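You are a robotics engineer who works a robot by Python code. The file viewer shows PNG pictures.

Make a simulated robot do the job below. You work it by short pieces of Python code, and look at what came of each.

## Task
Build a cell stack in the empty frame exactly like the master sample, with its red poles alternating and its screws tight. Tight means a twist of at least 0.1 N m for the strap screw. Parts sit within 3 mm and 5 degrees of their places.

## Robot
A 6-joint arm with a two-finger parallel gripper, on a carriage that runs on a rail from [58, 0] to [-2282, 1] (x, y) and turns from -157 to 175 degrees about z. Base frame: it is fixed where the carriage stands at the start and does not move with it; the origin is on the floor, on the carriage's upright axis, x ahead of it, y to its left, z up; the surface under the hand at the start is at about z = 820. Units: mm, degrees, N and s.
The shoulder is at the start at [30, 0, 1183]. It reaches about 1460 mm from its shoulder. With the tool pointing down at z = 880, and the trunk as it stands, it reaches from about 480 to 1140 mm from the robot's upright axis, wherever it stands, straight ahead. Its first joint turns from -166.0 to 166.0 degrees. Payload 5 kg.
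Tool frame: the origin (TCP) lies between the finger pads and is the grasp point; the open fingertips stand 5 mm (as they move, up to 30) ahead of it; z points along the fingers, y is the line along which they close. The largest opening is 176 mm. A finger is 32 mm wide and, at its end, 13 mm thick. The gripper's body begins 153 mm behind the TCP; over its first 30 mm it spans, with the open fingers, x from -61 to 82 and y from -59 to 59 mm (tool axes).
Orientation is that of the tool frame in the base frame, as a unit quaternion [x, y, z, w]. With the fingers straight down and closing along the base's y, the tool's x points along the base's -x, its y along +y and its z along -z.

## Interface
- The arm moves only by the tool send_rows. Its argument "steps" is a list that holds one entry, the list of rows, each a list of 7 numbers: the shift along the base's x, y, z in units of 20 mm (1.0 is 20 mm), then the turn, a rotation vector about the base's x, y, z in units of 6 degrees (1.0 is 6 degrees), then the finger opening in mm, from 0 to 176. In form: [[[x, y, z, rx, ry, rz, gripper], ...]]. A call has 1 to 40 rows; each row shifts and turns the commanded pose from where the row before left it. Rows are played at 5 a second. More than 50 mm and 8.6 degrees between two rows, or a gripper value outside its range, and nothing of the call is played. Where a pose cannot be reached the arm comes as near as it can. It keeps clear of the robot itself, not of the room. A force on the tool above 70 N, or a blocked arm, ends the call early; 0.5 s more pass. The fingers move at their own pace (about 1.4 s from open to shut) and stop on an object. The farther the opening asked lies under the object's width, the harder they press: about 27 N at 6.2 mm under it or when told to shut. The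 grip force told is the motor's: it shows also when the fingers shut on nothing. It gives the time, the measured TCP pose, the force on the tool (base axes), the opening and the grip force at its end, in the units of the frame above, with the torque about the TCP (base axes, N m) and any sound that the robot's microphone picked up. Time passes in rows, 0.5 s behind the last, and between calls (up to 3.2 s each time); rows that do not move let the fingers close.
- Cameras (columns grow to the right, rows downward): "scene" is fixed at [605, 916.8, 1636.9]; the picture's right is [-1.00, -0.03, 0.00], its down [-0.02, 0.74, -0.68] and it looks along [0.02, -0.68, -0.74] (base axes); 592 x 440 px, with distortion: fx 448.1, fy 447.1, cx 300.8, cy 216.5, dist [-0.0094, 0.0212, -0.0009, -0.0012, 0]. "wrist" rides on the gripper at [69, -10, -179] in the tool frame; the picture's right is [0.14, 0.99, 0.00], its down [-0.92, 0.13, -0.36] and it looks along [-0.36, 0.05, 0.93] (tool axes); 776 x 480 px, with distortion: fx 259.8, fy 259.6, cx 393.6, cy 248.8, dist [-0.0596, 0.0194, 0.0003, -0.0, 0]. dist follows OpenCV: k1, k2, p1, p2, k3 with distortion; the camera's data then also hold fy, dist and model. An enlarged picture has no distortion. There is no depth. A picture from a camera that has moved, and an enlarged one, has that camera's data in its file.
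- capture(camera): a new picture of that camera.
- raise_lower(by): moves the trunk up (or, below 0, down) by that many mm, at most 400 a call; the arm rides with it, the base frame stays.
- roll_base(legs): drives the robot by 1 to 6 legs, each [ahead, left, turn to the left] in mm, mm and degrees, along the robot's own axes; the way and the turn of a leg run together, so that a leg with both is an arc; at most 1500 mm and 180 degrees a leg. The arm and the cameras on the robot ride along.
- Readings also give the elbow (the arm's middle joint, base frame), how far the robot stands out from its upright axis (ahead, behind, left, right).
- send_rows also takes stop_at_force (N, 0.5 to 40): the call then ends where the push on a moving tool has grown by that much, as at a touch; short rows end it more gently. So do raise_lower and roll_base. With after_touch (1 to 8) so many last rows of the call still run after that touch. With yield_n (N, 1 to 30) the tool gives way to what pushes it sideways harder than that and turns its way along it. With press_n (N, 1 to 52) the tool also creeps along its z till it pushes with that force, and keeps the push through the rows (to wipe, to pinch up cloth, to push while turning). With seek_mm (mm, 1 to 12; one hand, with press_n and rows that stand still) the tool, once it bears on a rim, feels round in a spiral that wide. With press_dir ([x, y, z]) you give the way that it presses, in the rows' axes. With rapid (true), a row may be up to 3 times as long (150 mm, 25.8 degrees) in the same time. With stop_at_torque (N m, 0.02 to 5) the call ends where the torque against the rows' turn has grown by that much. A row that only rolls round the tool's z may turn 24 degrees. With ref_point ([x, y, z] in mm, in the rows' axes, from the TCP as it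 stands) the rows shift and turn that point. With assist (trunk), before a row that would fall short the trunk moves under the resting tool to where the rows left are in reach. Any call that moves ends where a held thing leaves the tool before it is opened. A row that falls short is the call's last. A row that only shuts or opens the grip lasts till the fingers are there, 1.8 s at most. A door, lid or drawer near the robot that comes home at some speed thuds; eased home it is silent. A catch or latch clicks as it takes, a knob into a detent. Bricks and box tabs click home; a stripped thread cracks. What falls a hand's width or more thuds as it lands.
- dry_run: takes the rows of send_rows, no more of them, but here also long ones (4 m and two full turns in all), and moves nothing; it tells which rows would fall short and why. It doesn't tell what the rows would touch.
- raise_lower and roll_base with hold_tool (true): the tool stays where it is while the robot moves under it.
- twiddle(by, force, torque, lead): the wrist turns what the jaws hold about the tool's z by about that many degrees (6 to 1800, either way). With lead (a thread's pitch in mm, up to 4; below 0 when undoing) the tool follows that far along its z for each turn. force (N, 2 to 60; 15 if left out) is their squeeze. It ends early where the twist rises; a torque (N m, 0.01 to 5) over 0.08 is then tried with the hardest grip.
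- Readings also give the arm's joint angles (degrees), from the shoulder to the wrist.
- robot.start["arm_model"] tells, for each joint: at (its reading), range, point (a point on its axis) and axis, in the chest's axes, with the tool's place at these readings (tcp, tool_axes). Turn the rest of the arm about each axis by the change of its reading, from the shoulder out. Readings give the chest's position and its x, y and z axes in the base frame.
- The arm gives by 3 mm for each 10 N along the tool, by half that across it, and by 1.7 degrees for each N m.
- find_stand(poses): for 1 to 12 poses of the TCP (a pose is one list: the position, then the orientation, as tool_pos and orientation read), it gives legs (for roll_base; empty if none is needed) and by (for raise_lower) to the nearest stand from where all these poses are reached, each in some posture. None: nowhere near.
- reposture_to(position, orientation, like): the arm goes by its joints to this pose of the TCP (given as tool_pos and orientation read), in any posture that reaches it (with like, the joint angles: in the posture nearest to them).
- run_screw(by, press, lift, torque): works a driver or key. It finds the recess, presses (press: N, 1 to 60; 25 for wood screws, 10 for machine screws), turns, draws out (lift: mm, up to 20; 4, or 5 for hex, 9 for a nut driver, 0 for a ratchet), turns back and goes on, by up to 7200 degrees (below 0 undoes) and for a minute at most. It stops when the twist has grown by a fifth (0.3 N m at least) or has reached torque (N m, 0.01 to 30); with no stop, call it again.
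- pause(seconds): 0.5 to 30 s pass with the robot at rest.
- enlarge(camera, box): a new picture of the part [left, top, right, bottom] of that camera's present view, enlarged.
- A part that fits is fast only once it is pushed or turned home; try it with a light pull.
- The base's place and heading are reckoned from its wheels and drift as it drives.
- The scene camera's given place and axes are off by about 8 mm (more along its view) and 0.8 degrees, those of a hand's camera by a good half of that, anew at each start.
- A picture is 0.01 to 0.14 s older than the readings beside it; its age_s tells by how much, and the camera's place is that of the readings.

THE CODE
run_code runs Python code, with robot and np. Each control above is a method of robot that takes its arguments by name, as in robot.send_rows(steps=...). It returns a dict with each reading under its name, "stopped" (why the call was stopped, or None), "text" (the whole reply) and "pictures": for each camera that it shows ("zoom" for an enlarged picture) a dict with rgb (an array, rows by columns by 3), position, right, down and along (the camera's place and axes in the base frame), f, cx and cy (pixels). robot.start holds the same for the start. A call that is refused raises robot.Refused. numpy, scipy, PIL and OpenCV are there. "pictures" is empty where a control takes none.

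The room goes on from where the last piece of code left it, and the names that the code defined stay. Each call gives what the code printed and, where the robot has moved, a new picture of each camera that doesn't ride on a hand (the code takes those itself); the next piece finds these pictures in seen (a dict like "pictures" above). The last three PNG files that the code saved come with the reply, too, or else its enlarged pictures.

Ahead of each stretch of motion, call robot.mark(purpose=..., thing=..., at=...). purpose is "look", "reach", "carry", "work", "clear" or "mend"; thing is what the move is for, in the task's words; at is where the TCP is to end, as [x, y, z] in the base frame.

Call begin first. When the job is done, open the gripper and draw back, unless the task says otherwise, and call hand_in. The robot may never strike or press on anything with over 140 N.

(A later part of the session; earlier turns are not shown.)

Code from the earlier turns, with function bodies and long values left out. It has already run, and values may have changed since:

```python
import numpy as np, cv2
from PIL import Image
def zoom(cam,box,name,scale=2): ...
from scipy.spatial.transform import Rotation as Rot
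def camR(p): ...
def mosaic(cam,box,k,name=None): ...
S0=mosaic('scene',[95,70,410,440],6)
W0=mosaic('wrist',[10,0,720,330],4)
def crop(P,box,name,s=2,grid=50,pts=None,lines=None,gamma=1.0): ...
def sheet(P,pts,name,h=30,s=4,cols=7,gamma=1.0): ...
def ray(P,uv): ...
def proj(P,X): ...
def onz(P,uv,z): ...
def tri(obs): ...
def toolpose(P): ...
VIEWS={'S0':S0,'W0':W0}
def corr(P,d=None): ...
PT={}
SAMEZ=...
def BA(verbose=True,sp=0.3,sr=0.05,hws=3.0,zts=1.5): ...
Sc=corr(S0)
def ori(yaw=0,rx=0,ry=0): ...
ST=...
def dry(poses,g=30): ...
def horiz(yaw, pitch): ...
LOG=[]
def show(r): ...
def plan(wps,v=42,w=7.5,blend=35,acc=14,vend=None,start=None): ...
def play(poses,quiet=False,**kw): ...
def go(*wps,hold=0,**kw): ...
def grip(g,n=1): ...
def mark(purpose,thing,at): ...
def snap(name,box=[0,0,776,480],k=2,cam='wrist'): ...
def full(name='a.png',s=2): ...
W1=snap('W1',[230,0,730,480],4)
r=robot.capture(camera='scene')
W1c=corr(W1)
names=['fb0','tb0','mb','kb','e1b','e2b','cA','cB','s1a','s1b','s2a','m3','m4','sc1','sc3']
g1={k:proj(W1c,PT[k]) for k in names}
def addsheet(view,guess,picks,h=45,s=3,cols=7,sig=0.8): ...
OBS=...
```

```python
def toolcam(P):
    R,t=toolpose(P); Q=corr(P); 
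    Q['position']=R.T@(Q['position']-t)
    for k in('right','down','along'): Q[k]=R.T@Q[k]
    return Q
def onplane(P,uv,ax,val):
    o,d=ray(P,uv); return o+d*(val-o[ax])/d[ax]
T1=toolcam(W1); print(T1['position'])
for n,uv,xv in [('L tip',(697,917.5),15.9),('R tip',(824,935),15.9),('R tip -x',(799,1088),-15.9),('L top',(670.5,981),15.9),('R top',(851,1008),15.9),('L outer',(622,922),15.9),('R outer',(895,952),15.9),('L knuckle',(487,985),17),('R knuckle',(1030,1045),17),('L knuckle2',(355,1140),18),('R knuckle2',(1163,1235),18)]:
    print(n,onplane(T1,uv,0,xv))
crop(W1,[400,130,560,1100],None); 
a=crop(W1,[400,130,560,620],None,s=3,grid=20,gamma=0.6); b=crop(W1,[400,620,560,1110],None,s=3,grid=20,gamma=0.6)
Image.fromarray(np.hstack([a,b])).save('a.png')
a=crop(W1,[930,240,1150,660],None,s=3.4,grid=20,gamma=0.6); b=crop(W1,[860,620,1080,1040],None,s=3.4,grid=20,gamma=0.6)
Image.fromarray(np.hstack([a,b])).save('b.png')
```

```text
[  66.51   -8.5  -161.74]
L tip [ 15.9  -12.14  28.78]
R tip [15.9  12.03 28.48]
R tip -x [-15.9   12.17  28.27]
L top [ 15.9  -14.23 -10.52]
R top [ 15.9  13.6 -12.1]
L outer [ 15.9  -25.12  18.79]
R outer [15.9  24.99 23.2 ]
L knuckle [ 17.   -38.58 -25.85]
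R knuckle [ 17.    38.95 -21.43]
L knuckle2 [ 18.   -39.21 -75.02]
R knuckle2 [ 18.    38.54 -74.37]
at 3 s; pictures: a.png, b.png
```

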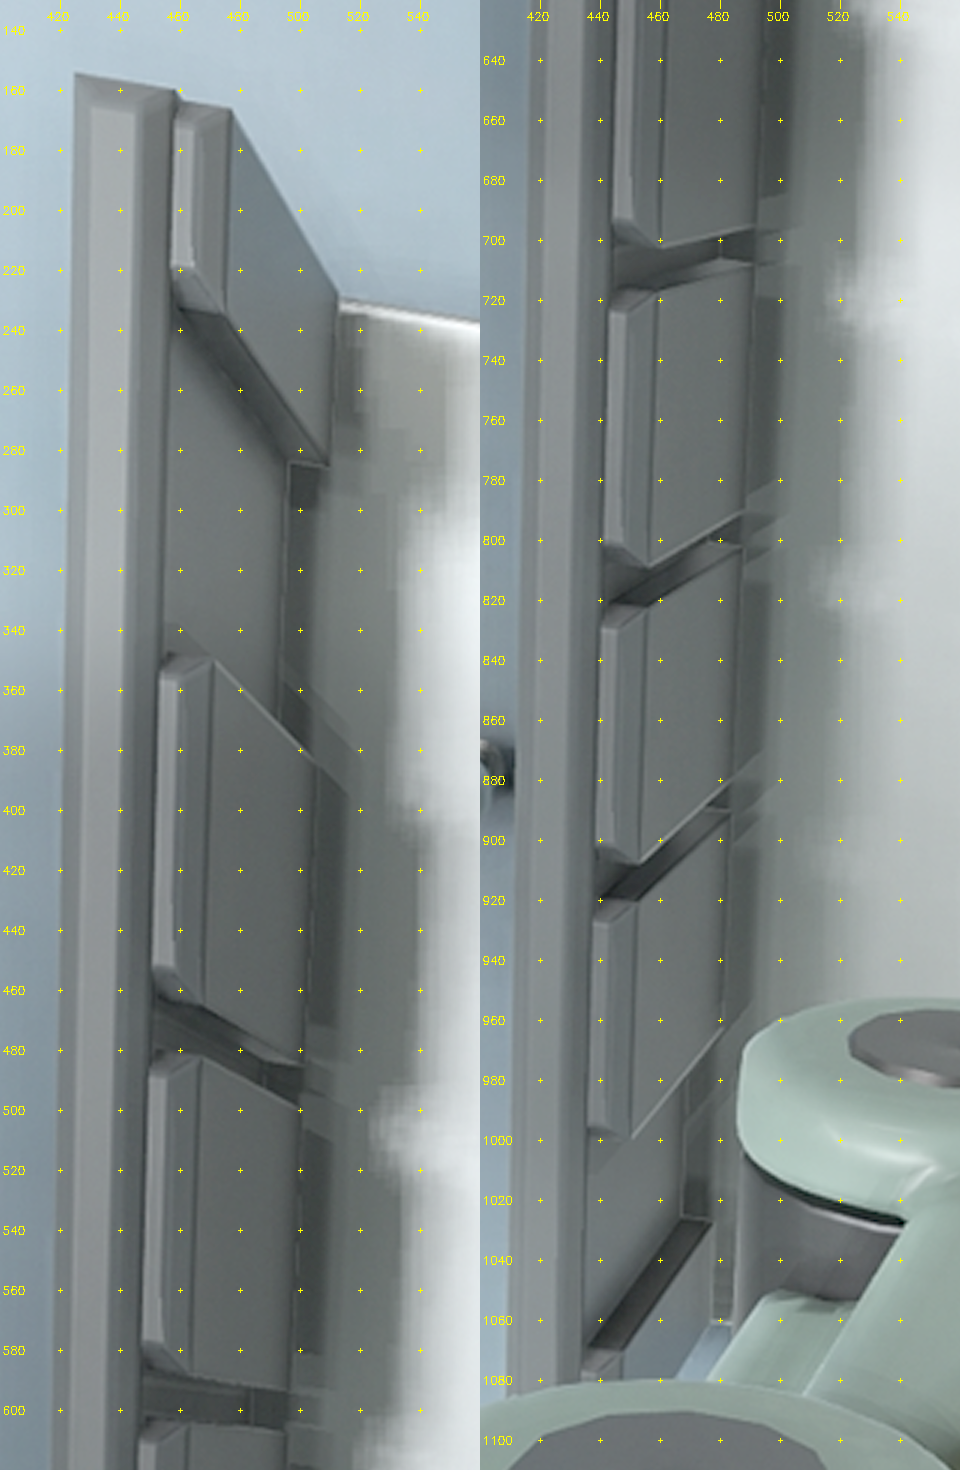

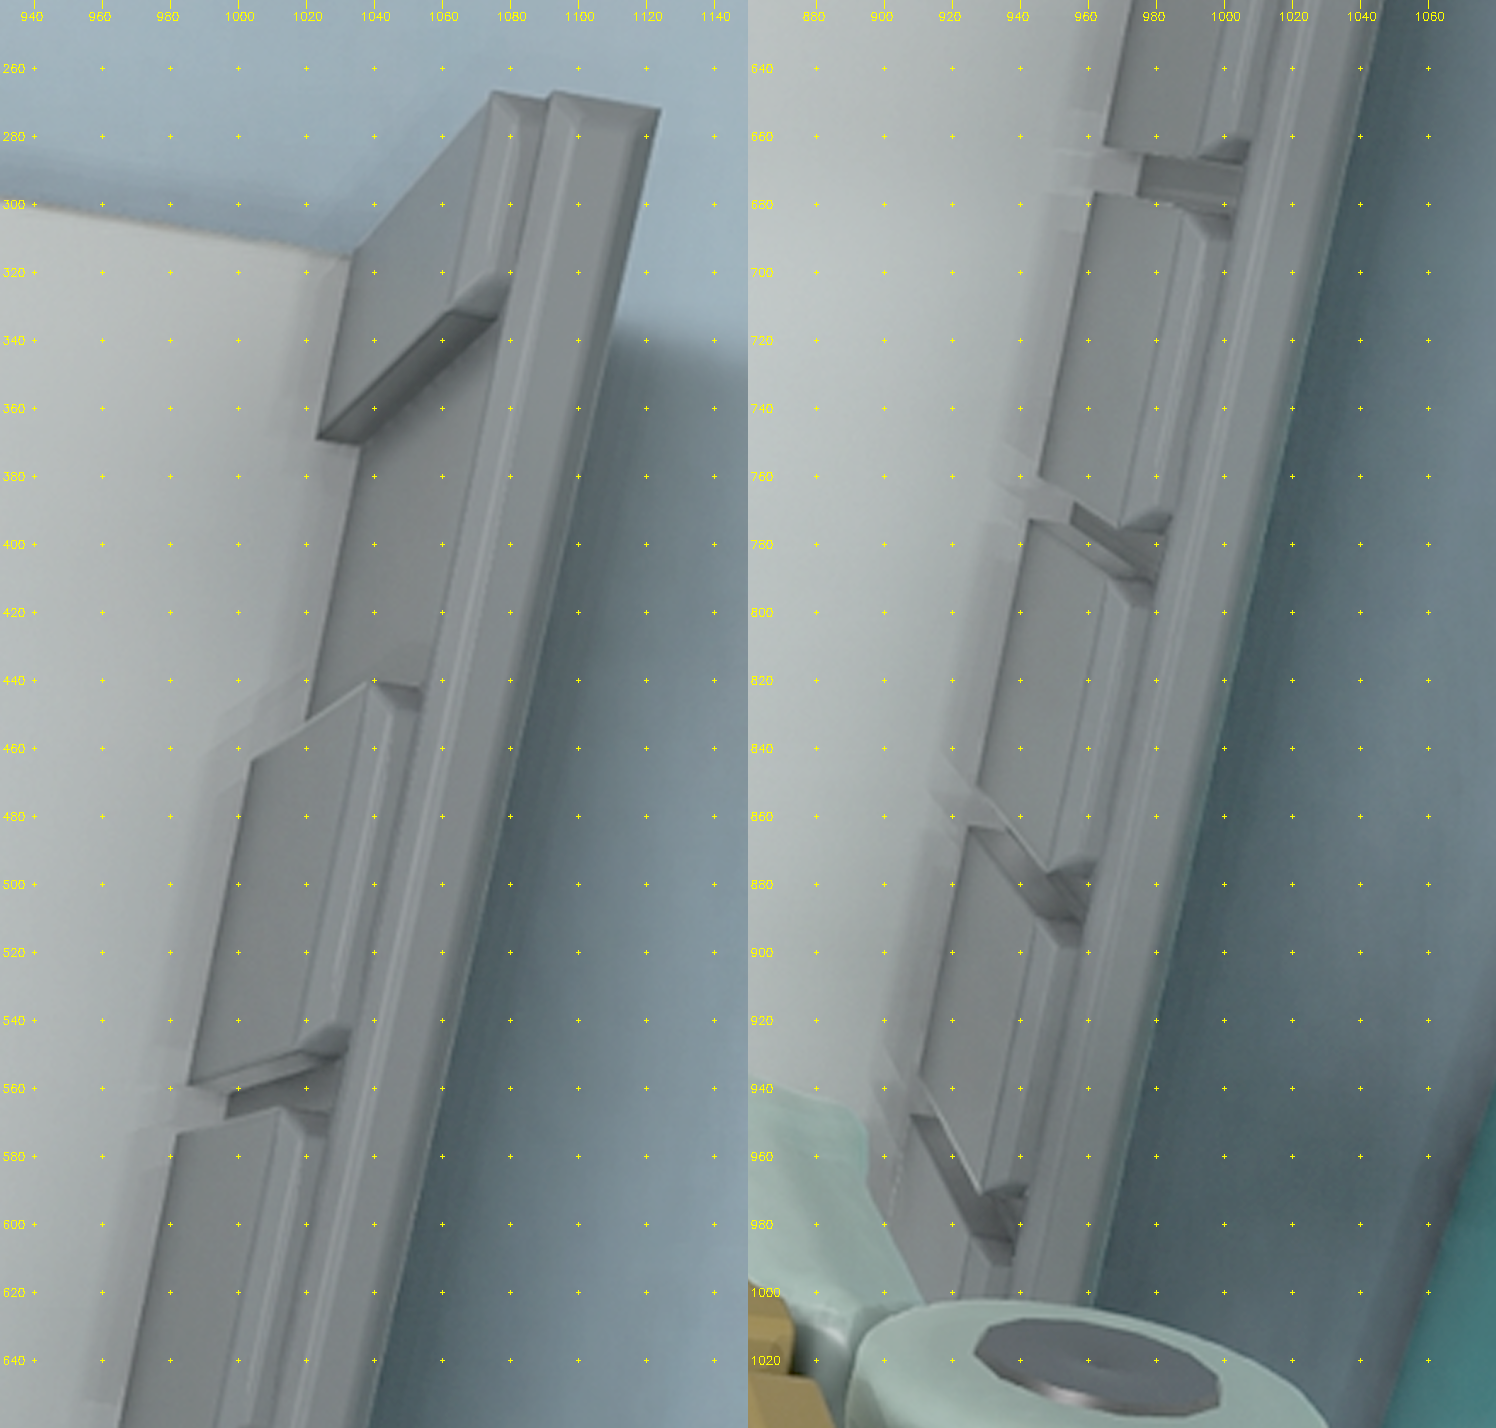

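```python
Sc=corr(S0);Wc=corr(W0);W1c=corr(W1)
print(tri([(Sc,(1235.5,1204)),(W1c,(1033,315))]),tri([(Sc,(1628,1214)),(W1c,(513,230))]))
print('wall top',tri([(Sc,(1670.5,1146)),(W1c,(425,154))]),tri([(Sc,(1203,1133)),(W1c,(1124,272))]))
print('rib top',tri([(Sc,(1633,1067)),(W1c,(471.5,350))]),tri([(Sc,(1238,1058)),(W1c,(1038,440.5))]))
zf=tri([(Sc,(1235.5,1204)),(W1c,(1033,315))])[0][2]/2+tri([(Sc,(1628,1214)),(W1c,(513,230))])[0][2]/2
for uv in [(513,230),(510,285),(496,284),(503.5,384),(501,485),(500,499),(497,593),(496,606),(492,695),(491,708),(488,790),(487,802),(484,880),(484,890),(481,965),(477,1027),(477,1061)]: print('L',onz(W1c,uv,zf))
for uv in [(1033,315),(1023.5,369),(1036,371),(1003.5,464),(985.5,559),(982,573.5),(964.5,663),(961.5,676.5),(945,760),(942.5,772.5),(927,851),(925,862.5),(910,937),(908,947.5)]: print('R',onz(W1c,uv,zf))
crop(W1,[1220,280,2120,580],'a.png',s=2,grid=20)
crop(S0,[600,920,1100,1240],'b.png',s=3.4,grid=20)
```

```text
(array([647.87, 291.88, 826.91]), [0.06, 0.06]) (array([498.81, 291.23, 826.83]), [0.07, 0.07])
wall top (array([487.04, 291.9 , 869.5 ]), [0.21, 0.21]) (array([659.68, 292.25, 869.85]), [0.2, 0.2])
rib top (array([498.99, 253.31, 868.27]), [0.23, 0.23]) (array([648.1 , 253.78, 867.74]), [0.22, 0.22])
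L [498.89 291.22 826.87]
L [498.76 278.22 826.87]
L [494.8  277.91 826.87]
L [498.18 253.69 826.87]
L [498.8  227.27 826.87]
L [498.69 223.45 826.87]
L [499.09 197.06 826.87]
L [498.96 193.25 826.87]
L [498.99 166.46 826.87]
L [498.86 162.39 826.87]
L [499.11 136.05 826.87]
L [498.96 132.05 826.87]
L [499.16 105.34 826.87]
L [499.31 101.82 826.87]
L [499.48  74.5  826.87]
L [499.08  50.67 826.87]
L [499.65  37.24 826.87]
R [647.81 291.9  826.87]
R [648.21 278.56 826.87]
R [651.94 278.58 826.87]
R [647.96 253.86 826.87]
R [648.31 227.75 826.87]
R [648.13 223.59 826.87]
R [648.3  197.23 826.87]
R [648.21 193.1  826.87]
R [648.33 166.81 826.87]
R [648.33 162.74 826.87]
R [648.45 136.39 826.87]
R [648.56 132.41 826.87]
R [648.58 105.78 826.87]
R [648.62 101.92 826.87]
at 3 s; pictures: a.png, b.png
```

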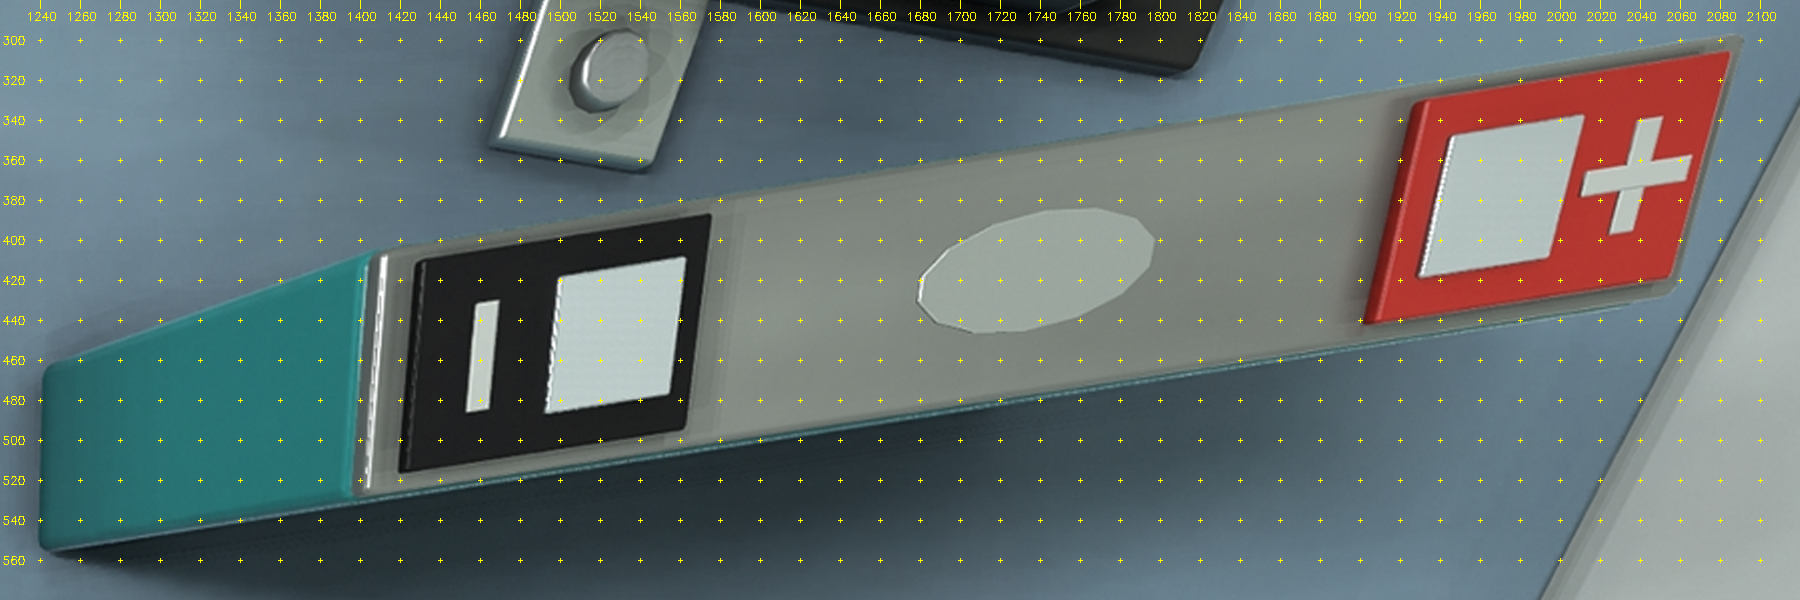

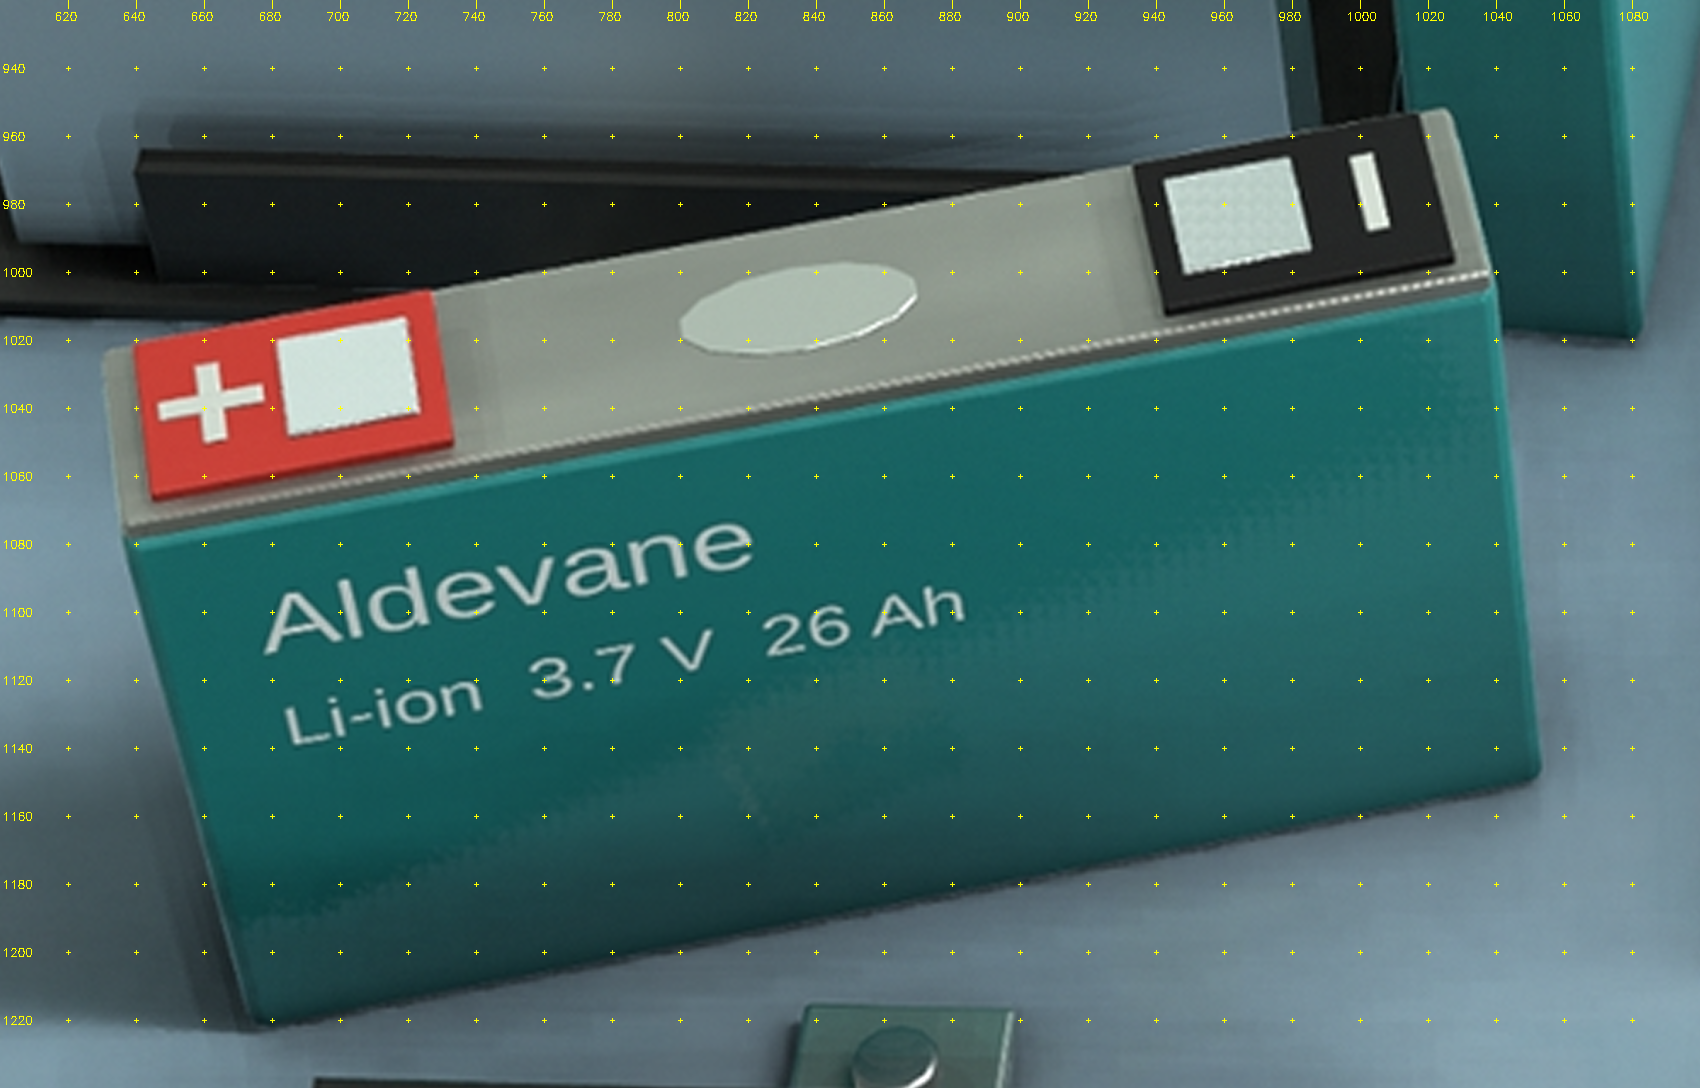

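```python
ZT=822.0
cs=[onz(W1c,uv,910.3) for uv in [(1405,405),(1397,529),(2092,296),(2057,428)]]; print(np.array(cs)); print(np.linalg.norm(cs[0]-cs[1]),np.linalg.norm(cs[0]-cs[2]),np.linalg.norm(cs[1]-cs[3]))
cb=[onz(W1c,uv,ZT) for uv in [(1240.5,463),(1239.5,558)]]+[onz(Sc,uv,ZT) for uv in [(675,1223),(1054,1149)]]; print(np.array(cb),np.linalg.norm(cb[0]-cb[1]),np.linalg.norm(cb[2]-cb[3]))
print('pole',tri([(Sc,(662,1038)),(W1c,(2038,368))]),tri([(Sc,(1003,976.5)),(W1c,(1461.5,458))]),tri([(Sc,(733.5,1049.5)),(W1c,(1927,330))]))
crop(W0,[1220,580,1600,1070],'a.png',s=2.8,grid=20)
crop(S0,[550,620,1050,1030],'b.png',s=3.2,grid=20)
crop(W1,[560,1300,740,1700],'c.png',s=3.2,grid=20)
```

```text
[[718.95 264.31 910.3 ]
 [726.31 239.95 910.3 ]
 [859.97 304.9  910.3 ]
 [867.32 280.58 910.3 ]]
25.447792436078903 146.74581064559334 146.74835556751248
[[720.29 264.95 822.  ]
 [728.09 239.54 822.  ]
 [860.87 304.81 822.  ]
 [720.1  263.83 822.  ]] 26.580988453654555 146.6162711027697
pole (array([853.72, 289.99, 912.63]), [0.08, 0.08]) (array([734.34, 255.58, 912.41]), [0.07, 0.07]) (array([827.16, 293.63, 911.28]), [0.27, 0.27])
at 3 s; pictures: a.png, b.png, c.png
```

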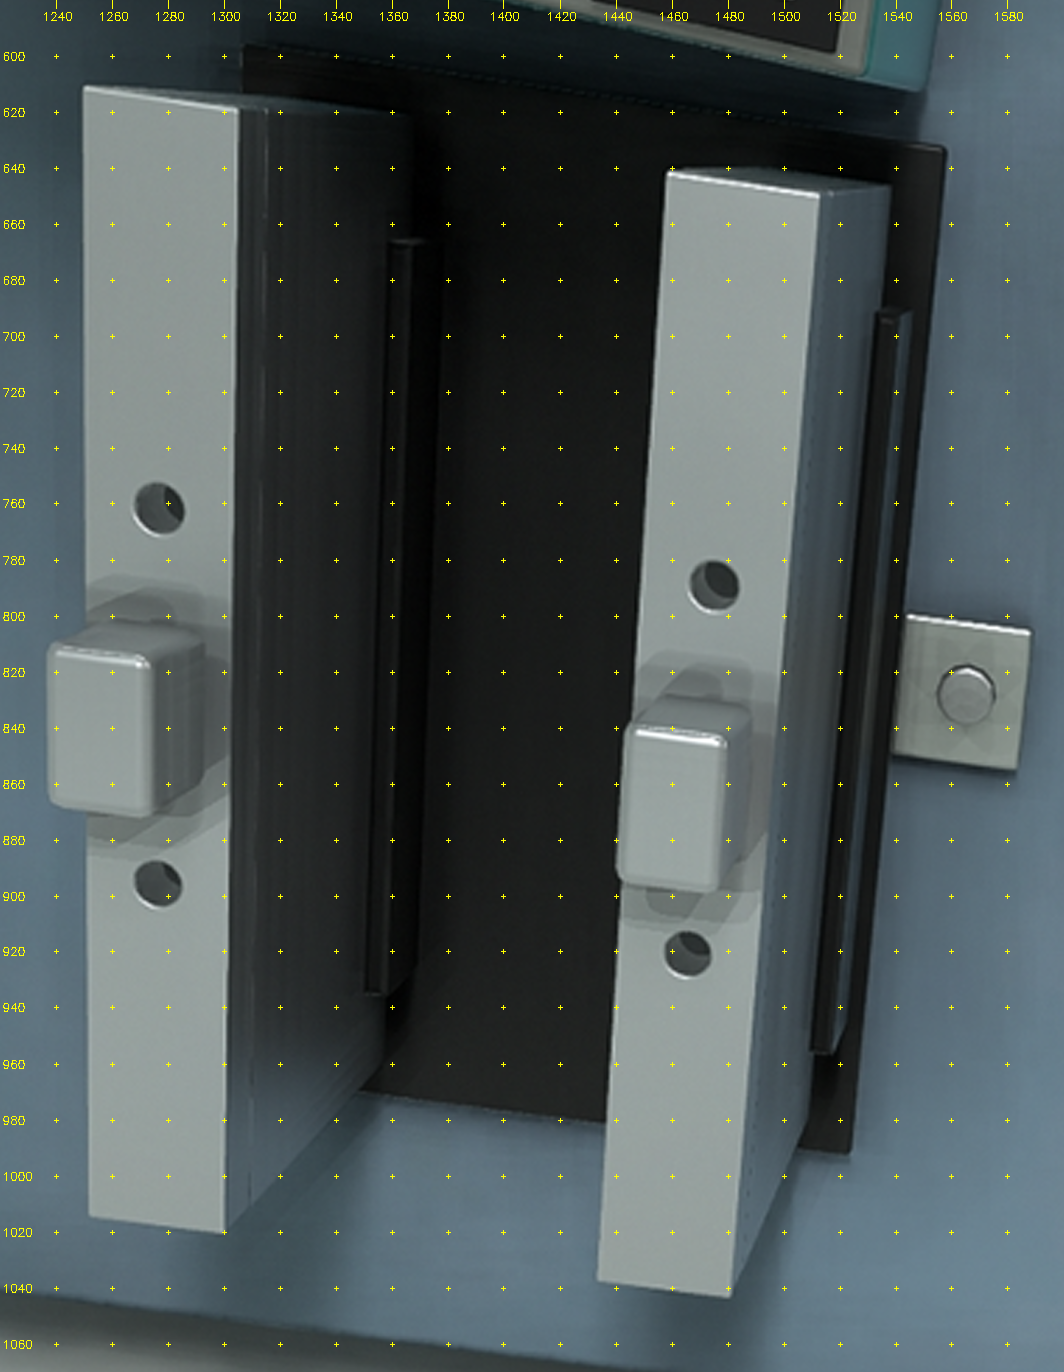

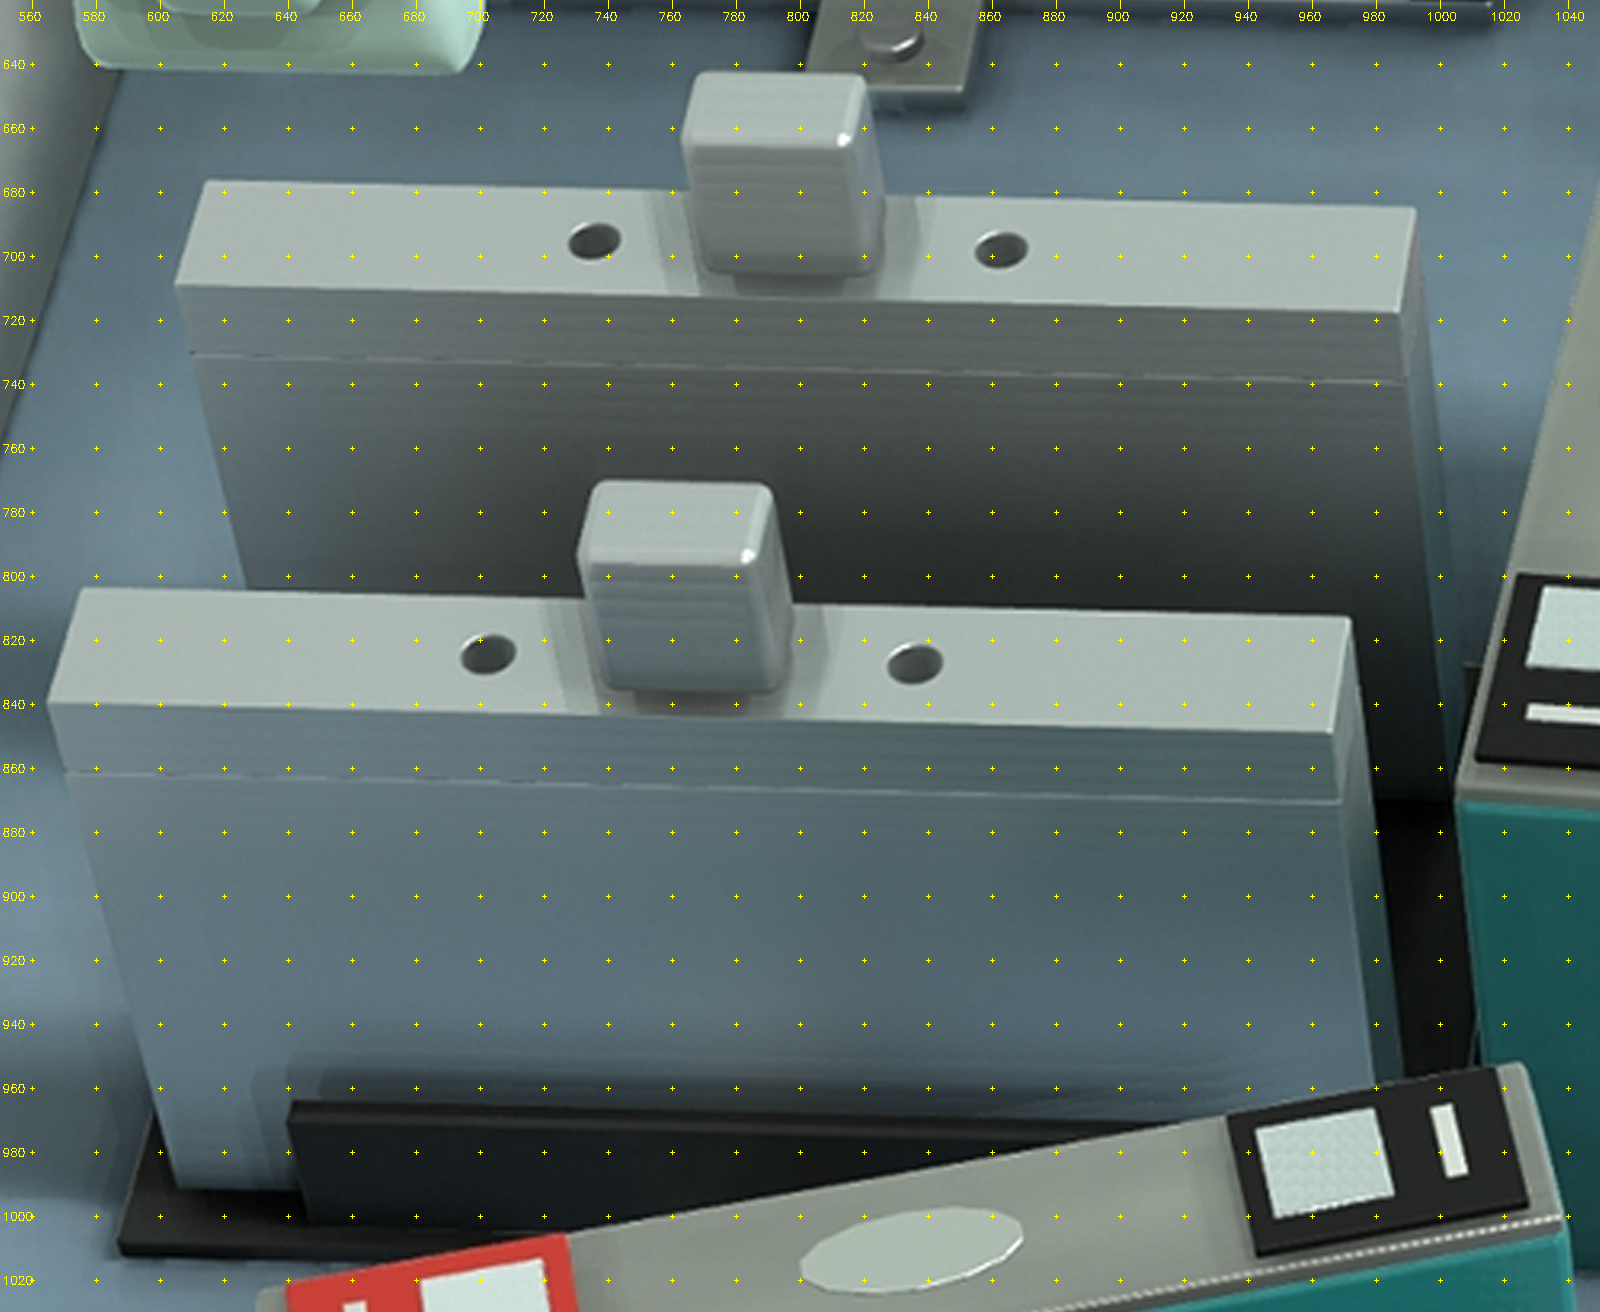

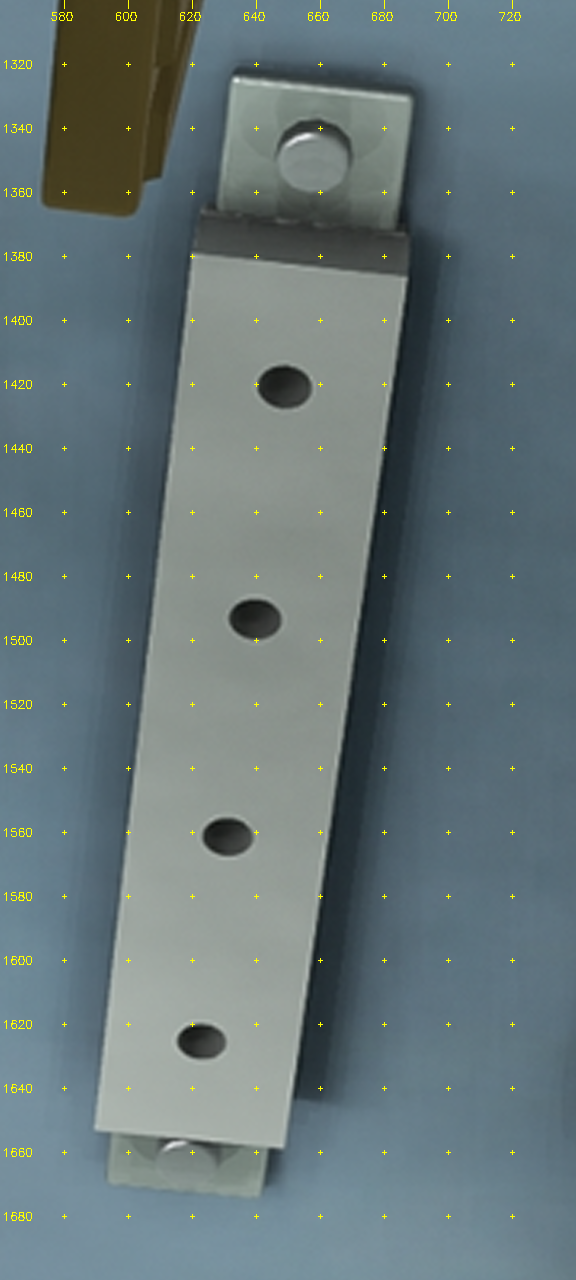

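```python
r=go(((592.2,133.4,903),ori(-90),20),hold=2)
W2=snap('W2',[230,0,620,330],4); R,t=toolpose(W2); print(t,t-ST['p'],(Rot.from_matrix(R)*ST['R'].inv()).as_rotvec(degrees=True))
W2c=corr(W2)
crop(W2,[0,0,W2['rgb'].shape[1],W2['rgb'].shape[0]],'b.png',s=1,grid=100,pts=[proj(W2c,PT[k]) for k in ('sc3','sc4','sc2','fb0')])
u=proj(W2c,PT['sc3']); crop(W2,[u[0]-150,u[1]-100,u[0]+150,u[1]+200],'a.png',s=4,grid=20,pts=[u]); print(u)
```

```text
t 5.2 pos [593.4, 133.1, 900.9] err [ 1.2 -0.3 -2.1] rot [ 0.  0. -0.] F [0.3, -0.6, -0.3] T [0.01, 0.0, 0.03] w 20.2 gf 0.1 stop None {}
[593.57 132.04 903.14] [ 1.37 -1.36  0.14] [-0.   -0.02  0.  ]
[739.86 959.57]
at 5 s; pictures: scene, b.png, a.png
```

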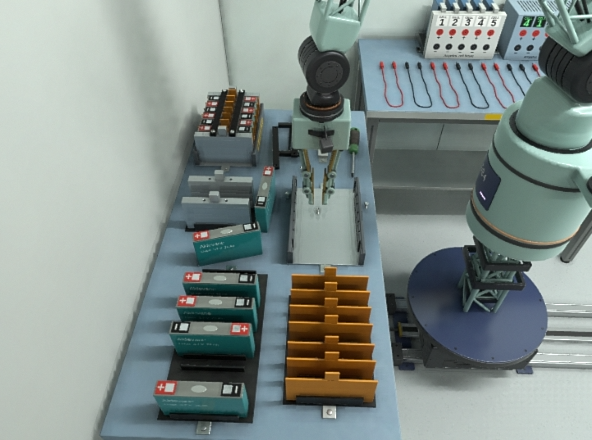

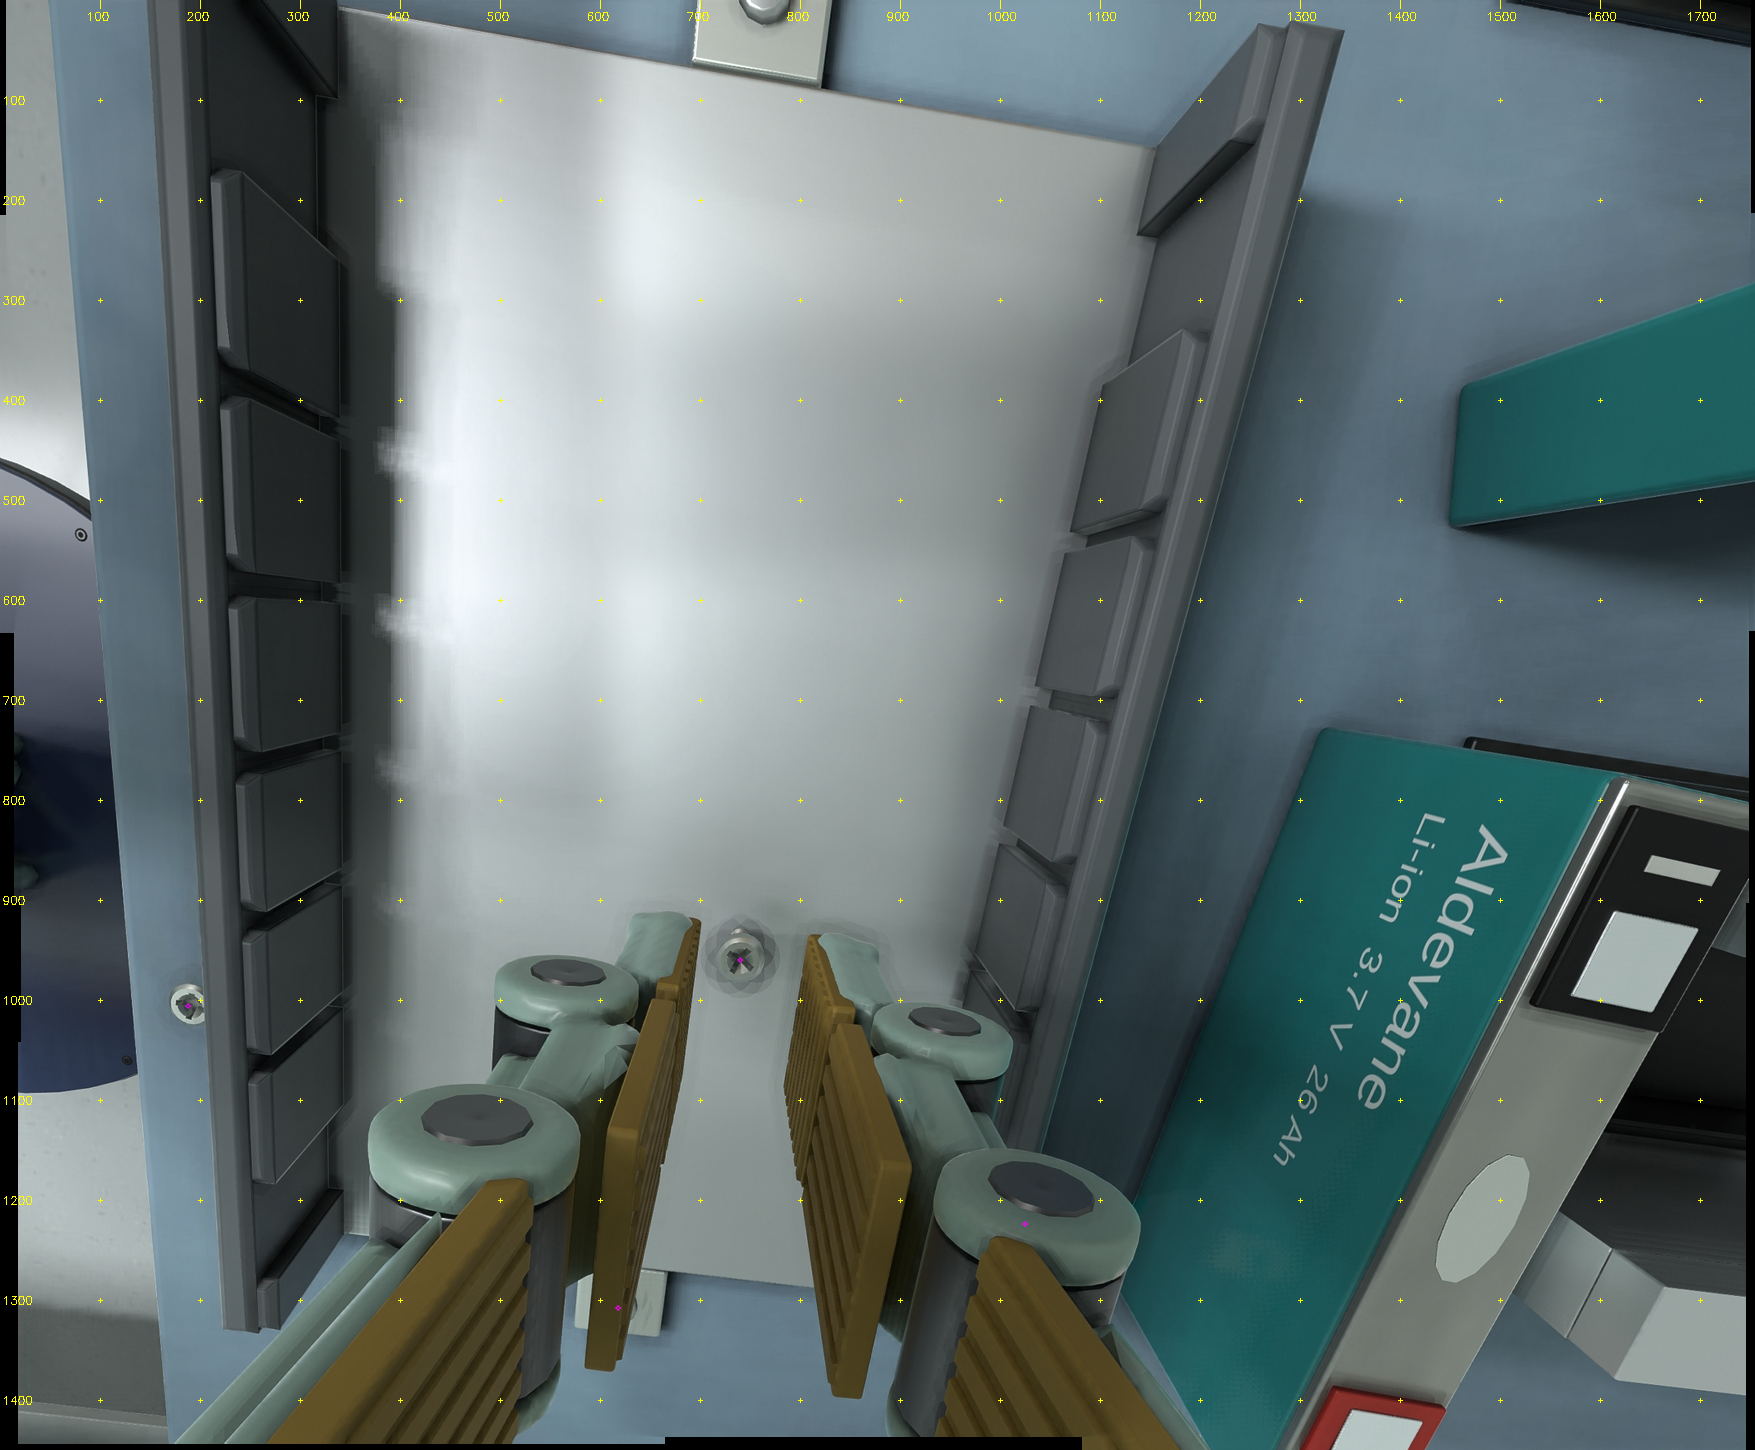

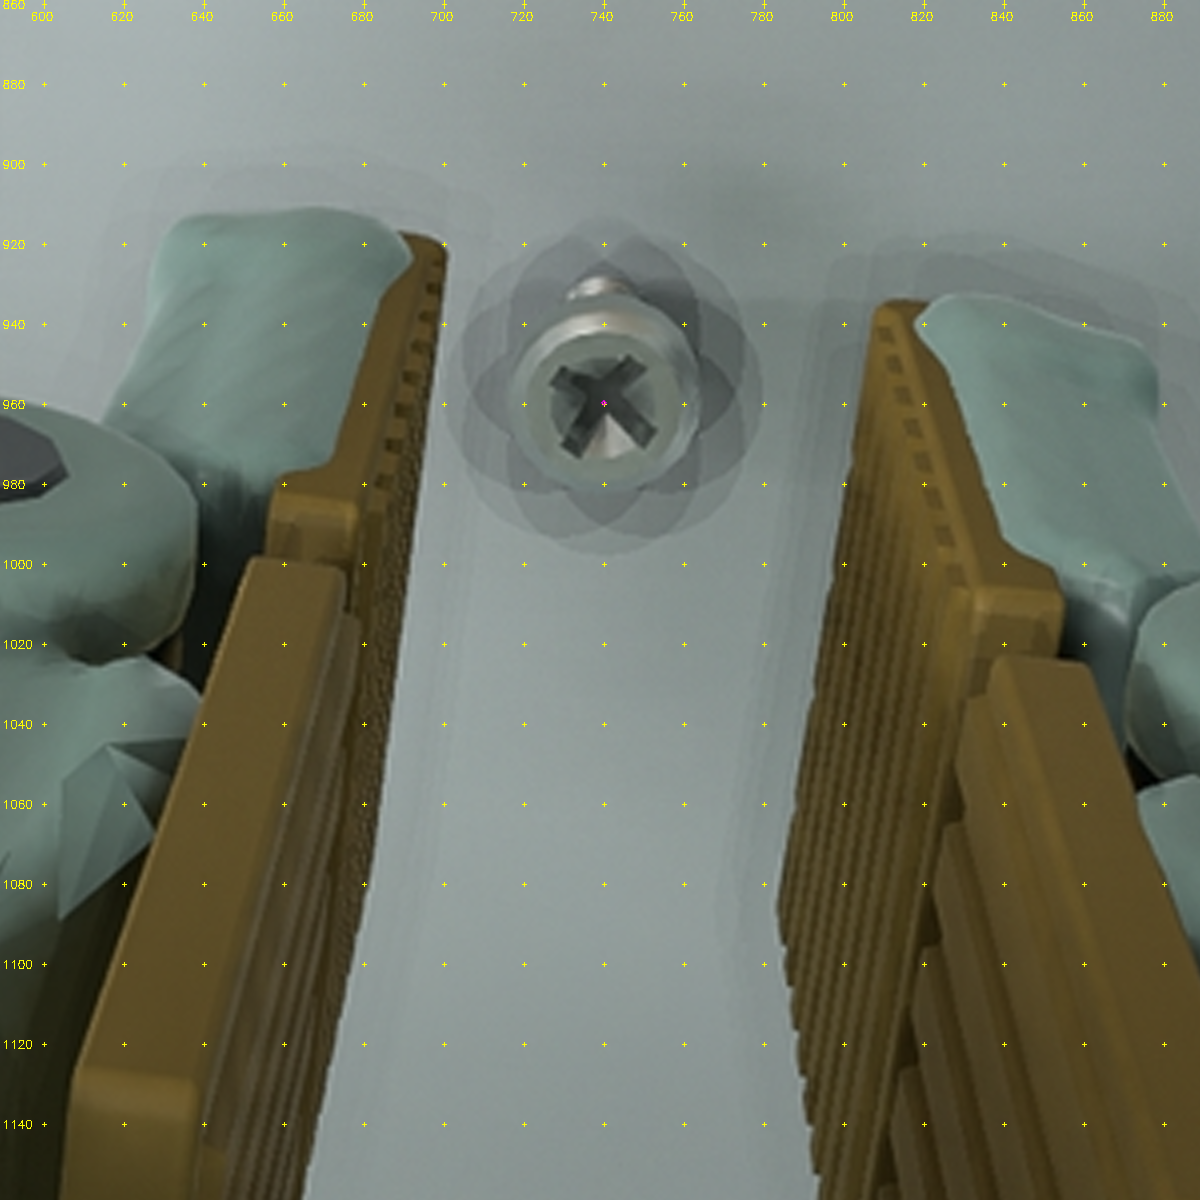

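```python
fr1={'Rend':(1033,315),'R7':(1023.5,369),'R6a':(1003.5,464),'R6b':(985.5,559),'R5a':(982,573.5),'R5b':(964.5,663),'R4a':(961.5,676.5),'R4b':(945,760),'R3a':(942.5,772.5),'R3b':(927,851),'R2a':(925,862.5),'Lend':(513,230),'L7':(510,285),'L0':(477,1027),'Lbeg':(477,1061)}
g2={k:proj(W2c,onz(W1c,uv,826.9)) for k,uv in fr1.items()}
for k in ('sc3','sc4','cA'): g2[k]=proj(W2c,PT[k])
g2['Tp']=proj(W2c,(659.68,292.25,869.85))
sheet(W2,g2,'a.png',h=20,s=6,cols=7,gamma=0.6)
g1b=dict(fr1); g1b['Tp']=(1124,272); sheet(W1,g1b,'b.png',h=20,s=6,cols=7,gamma=0.6)
```

```text
at 5 s; pictures: a.png, b.png
```

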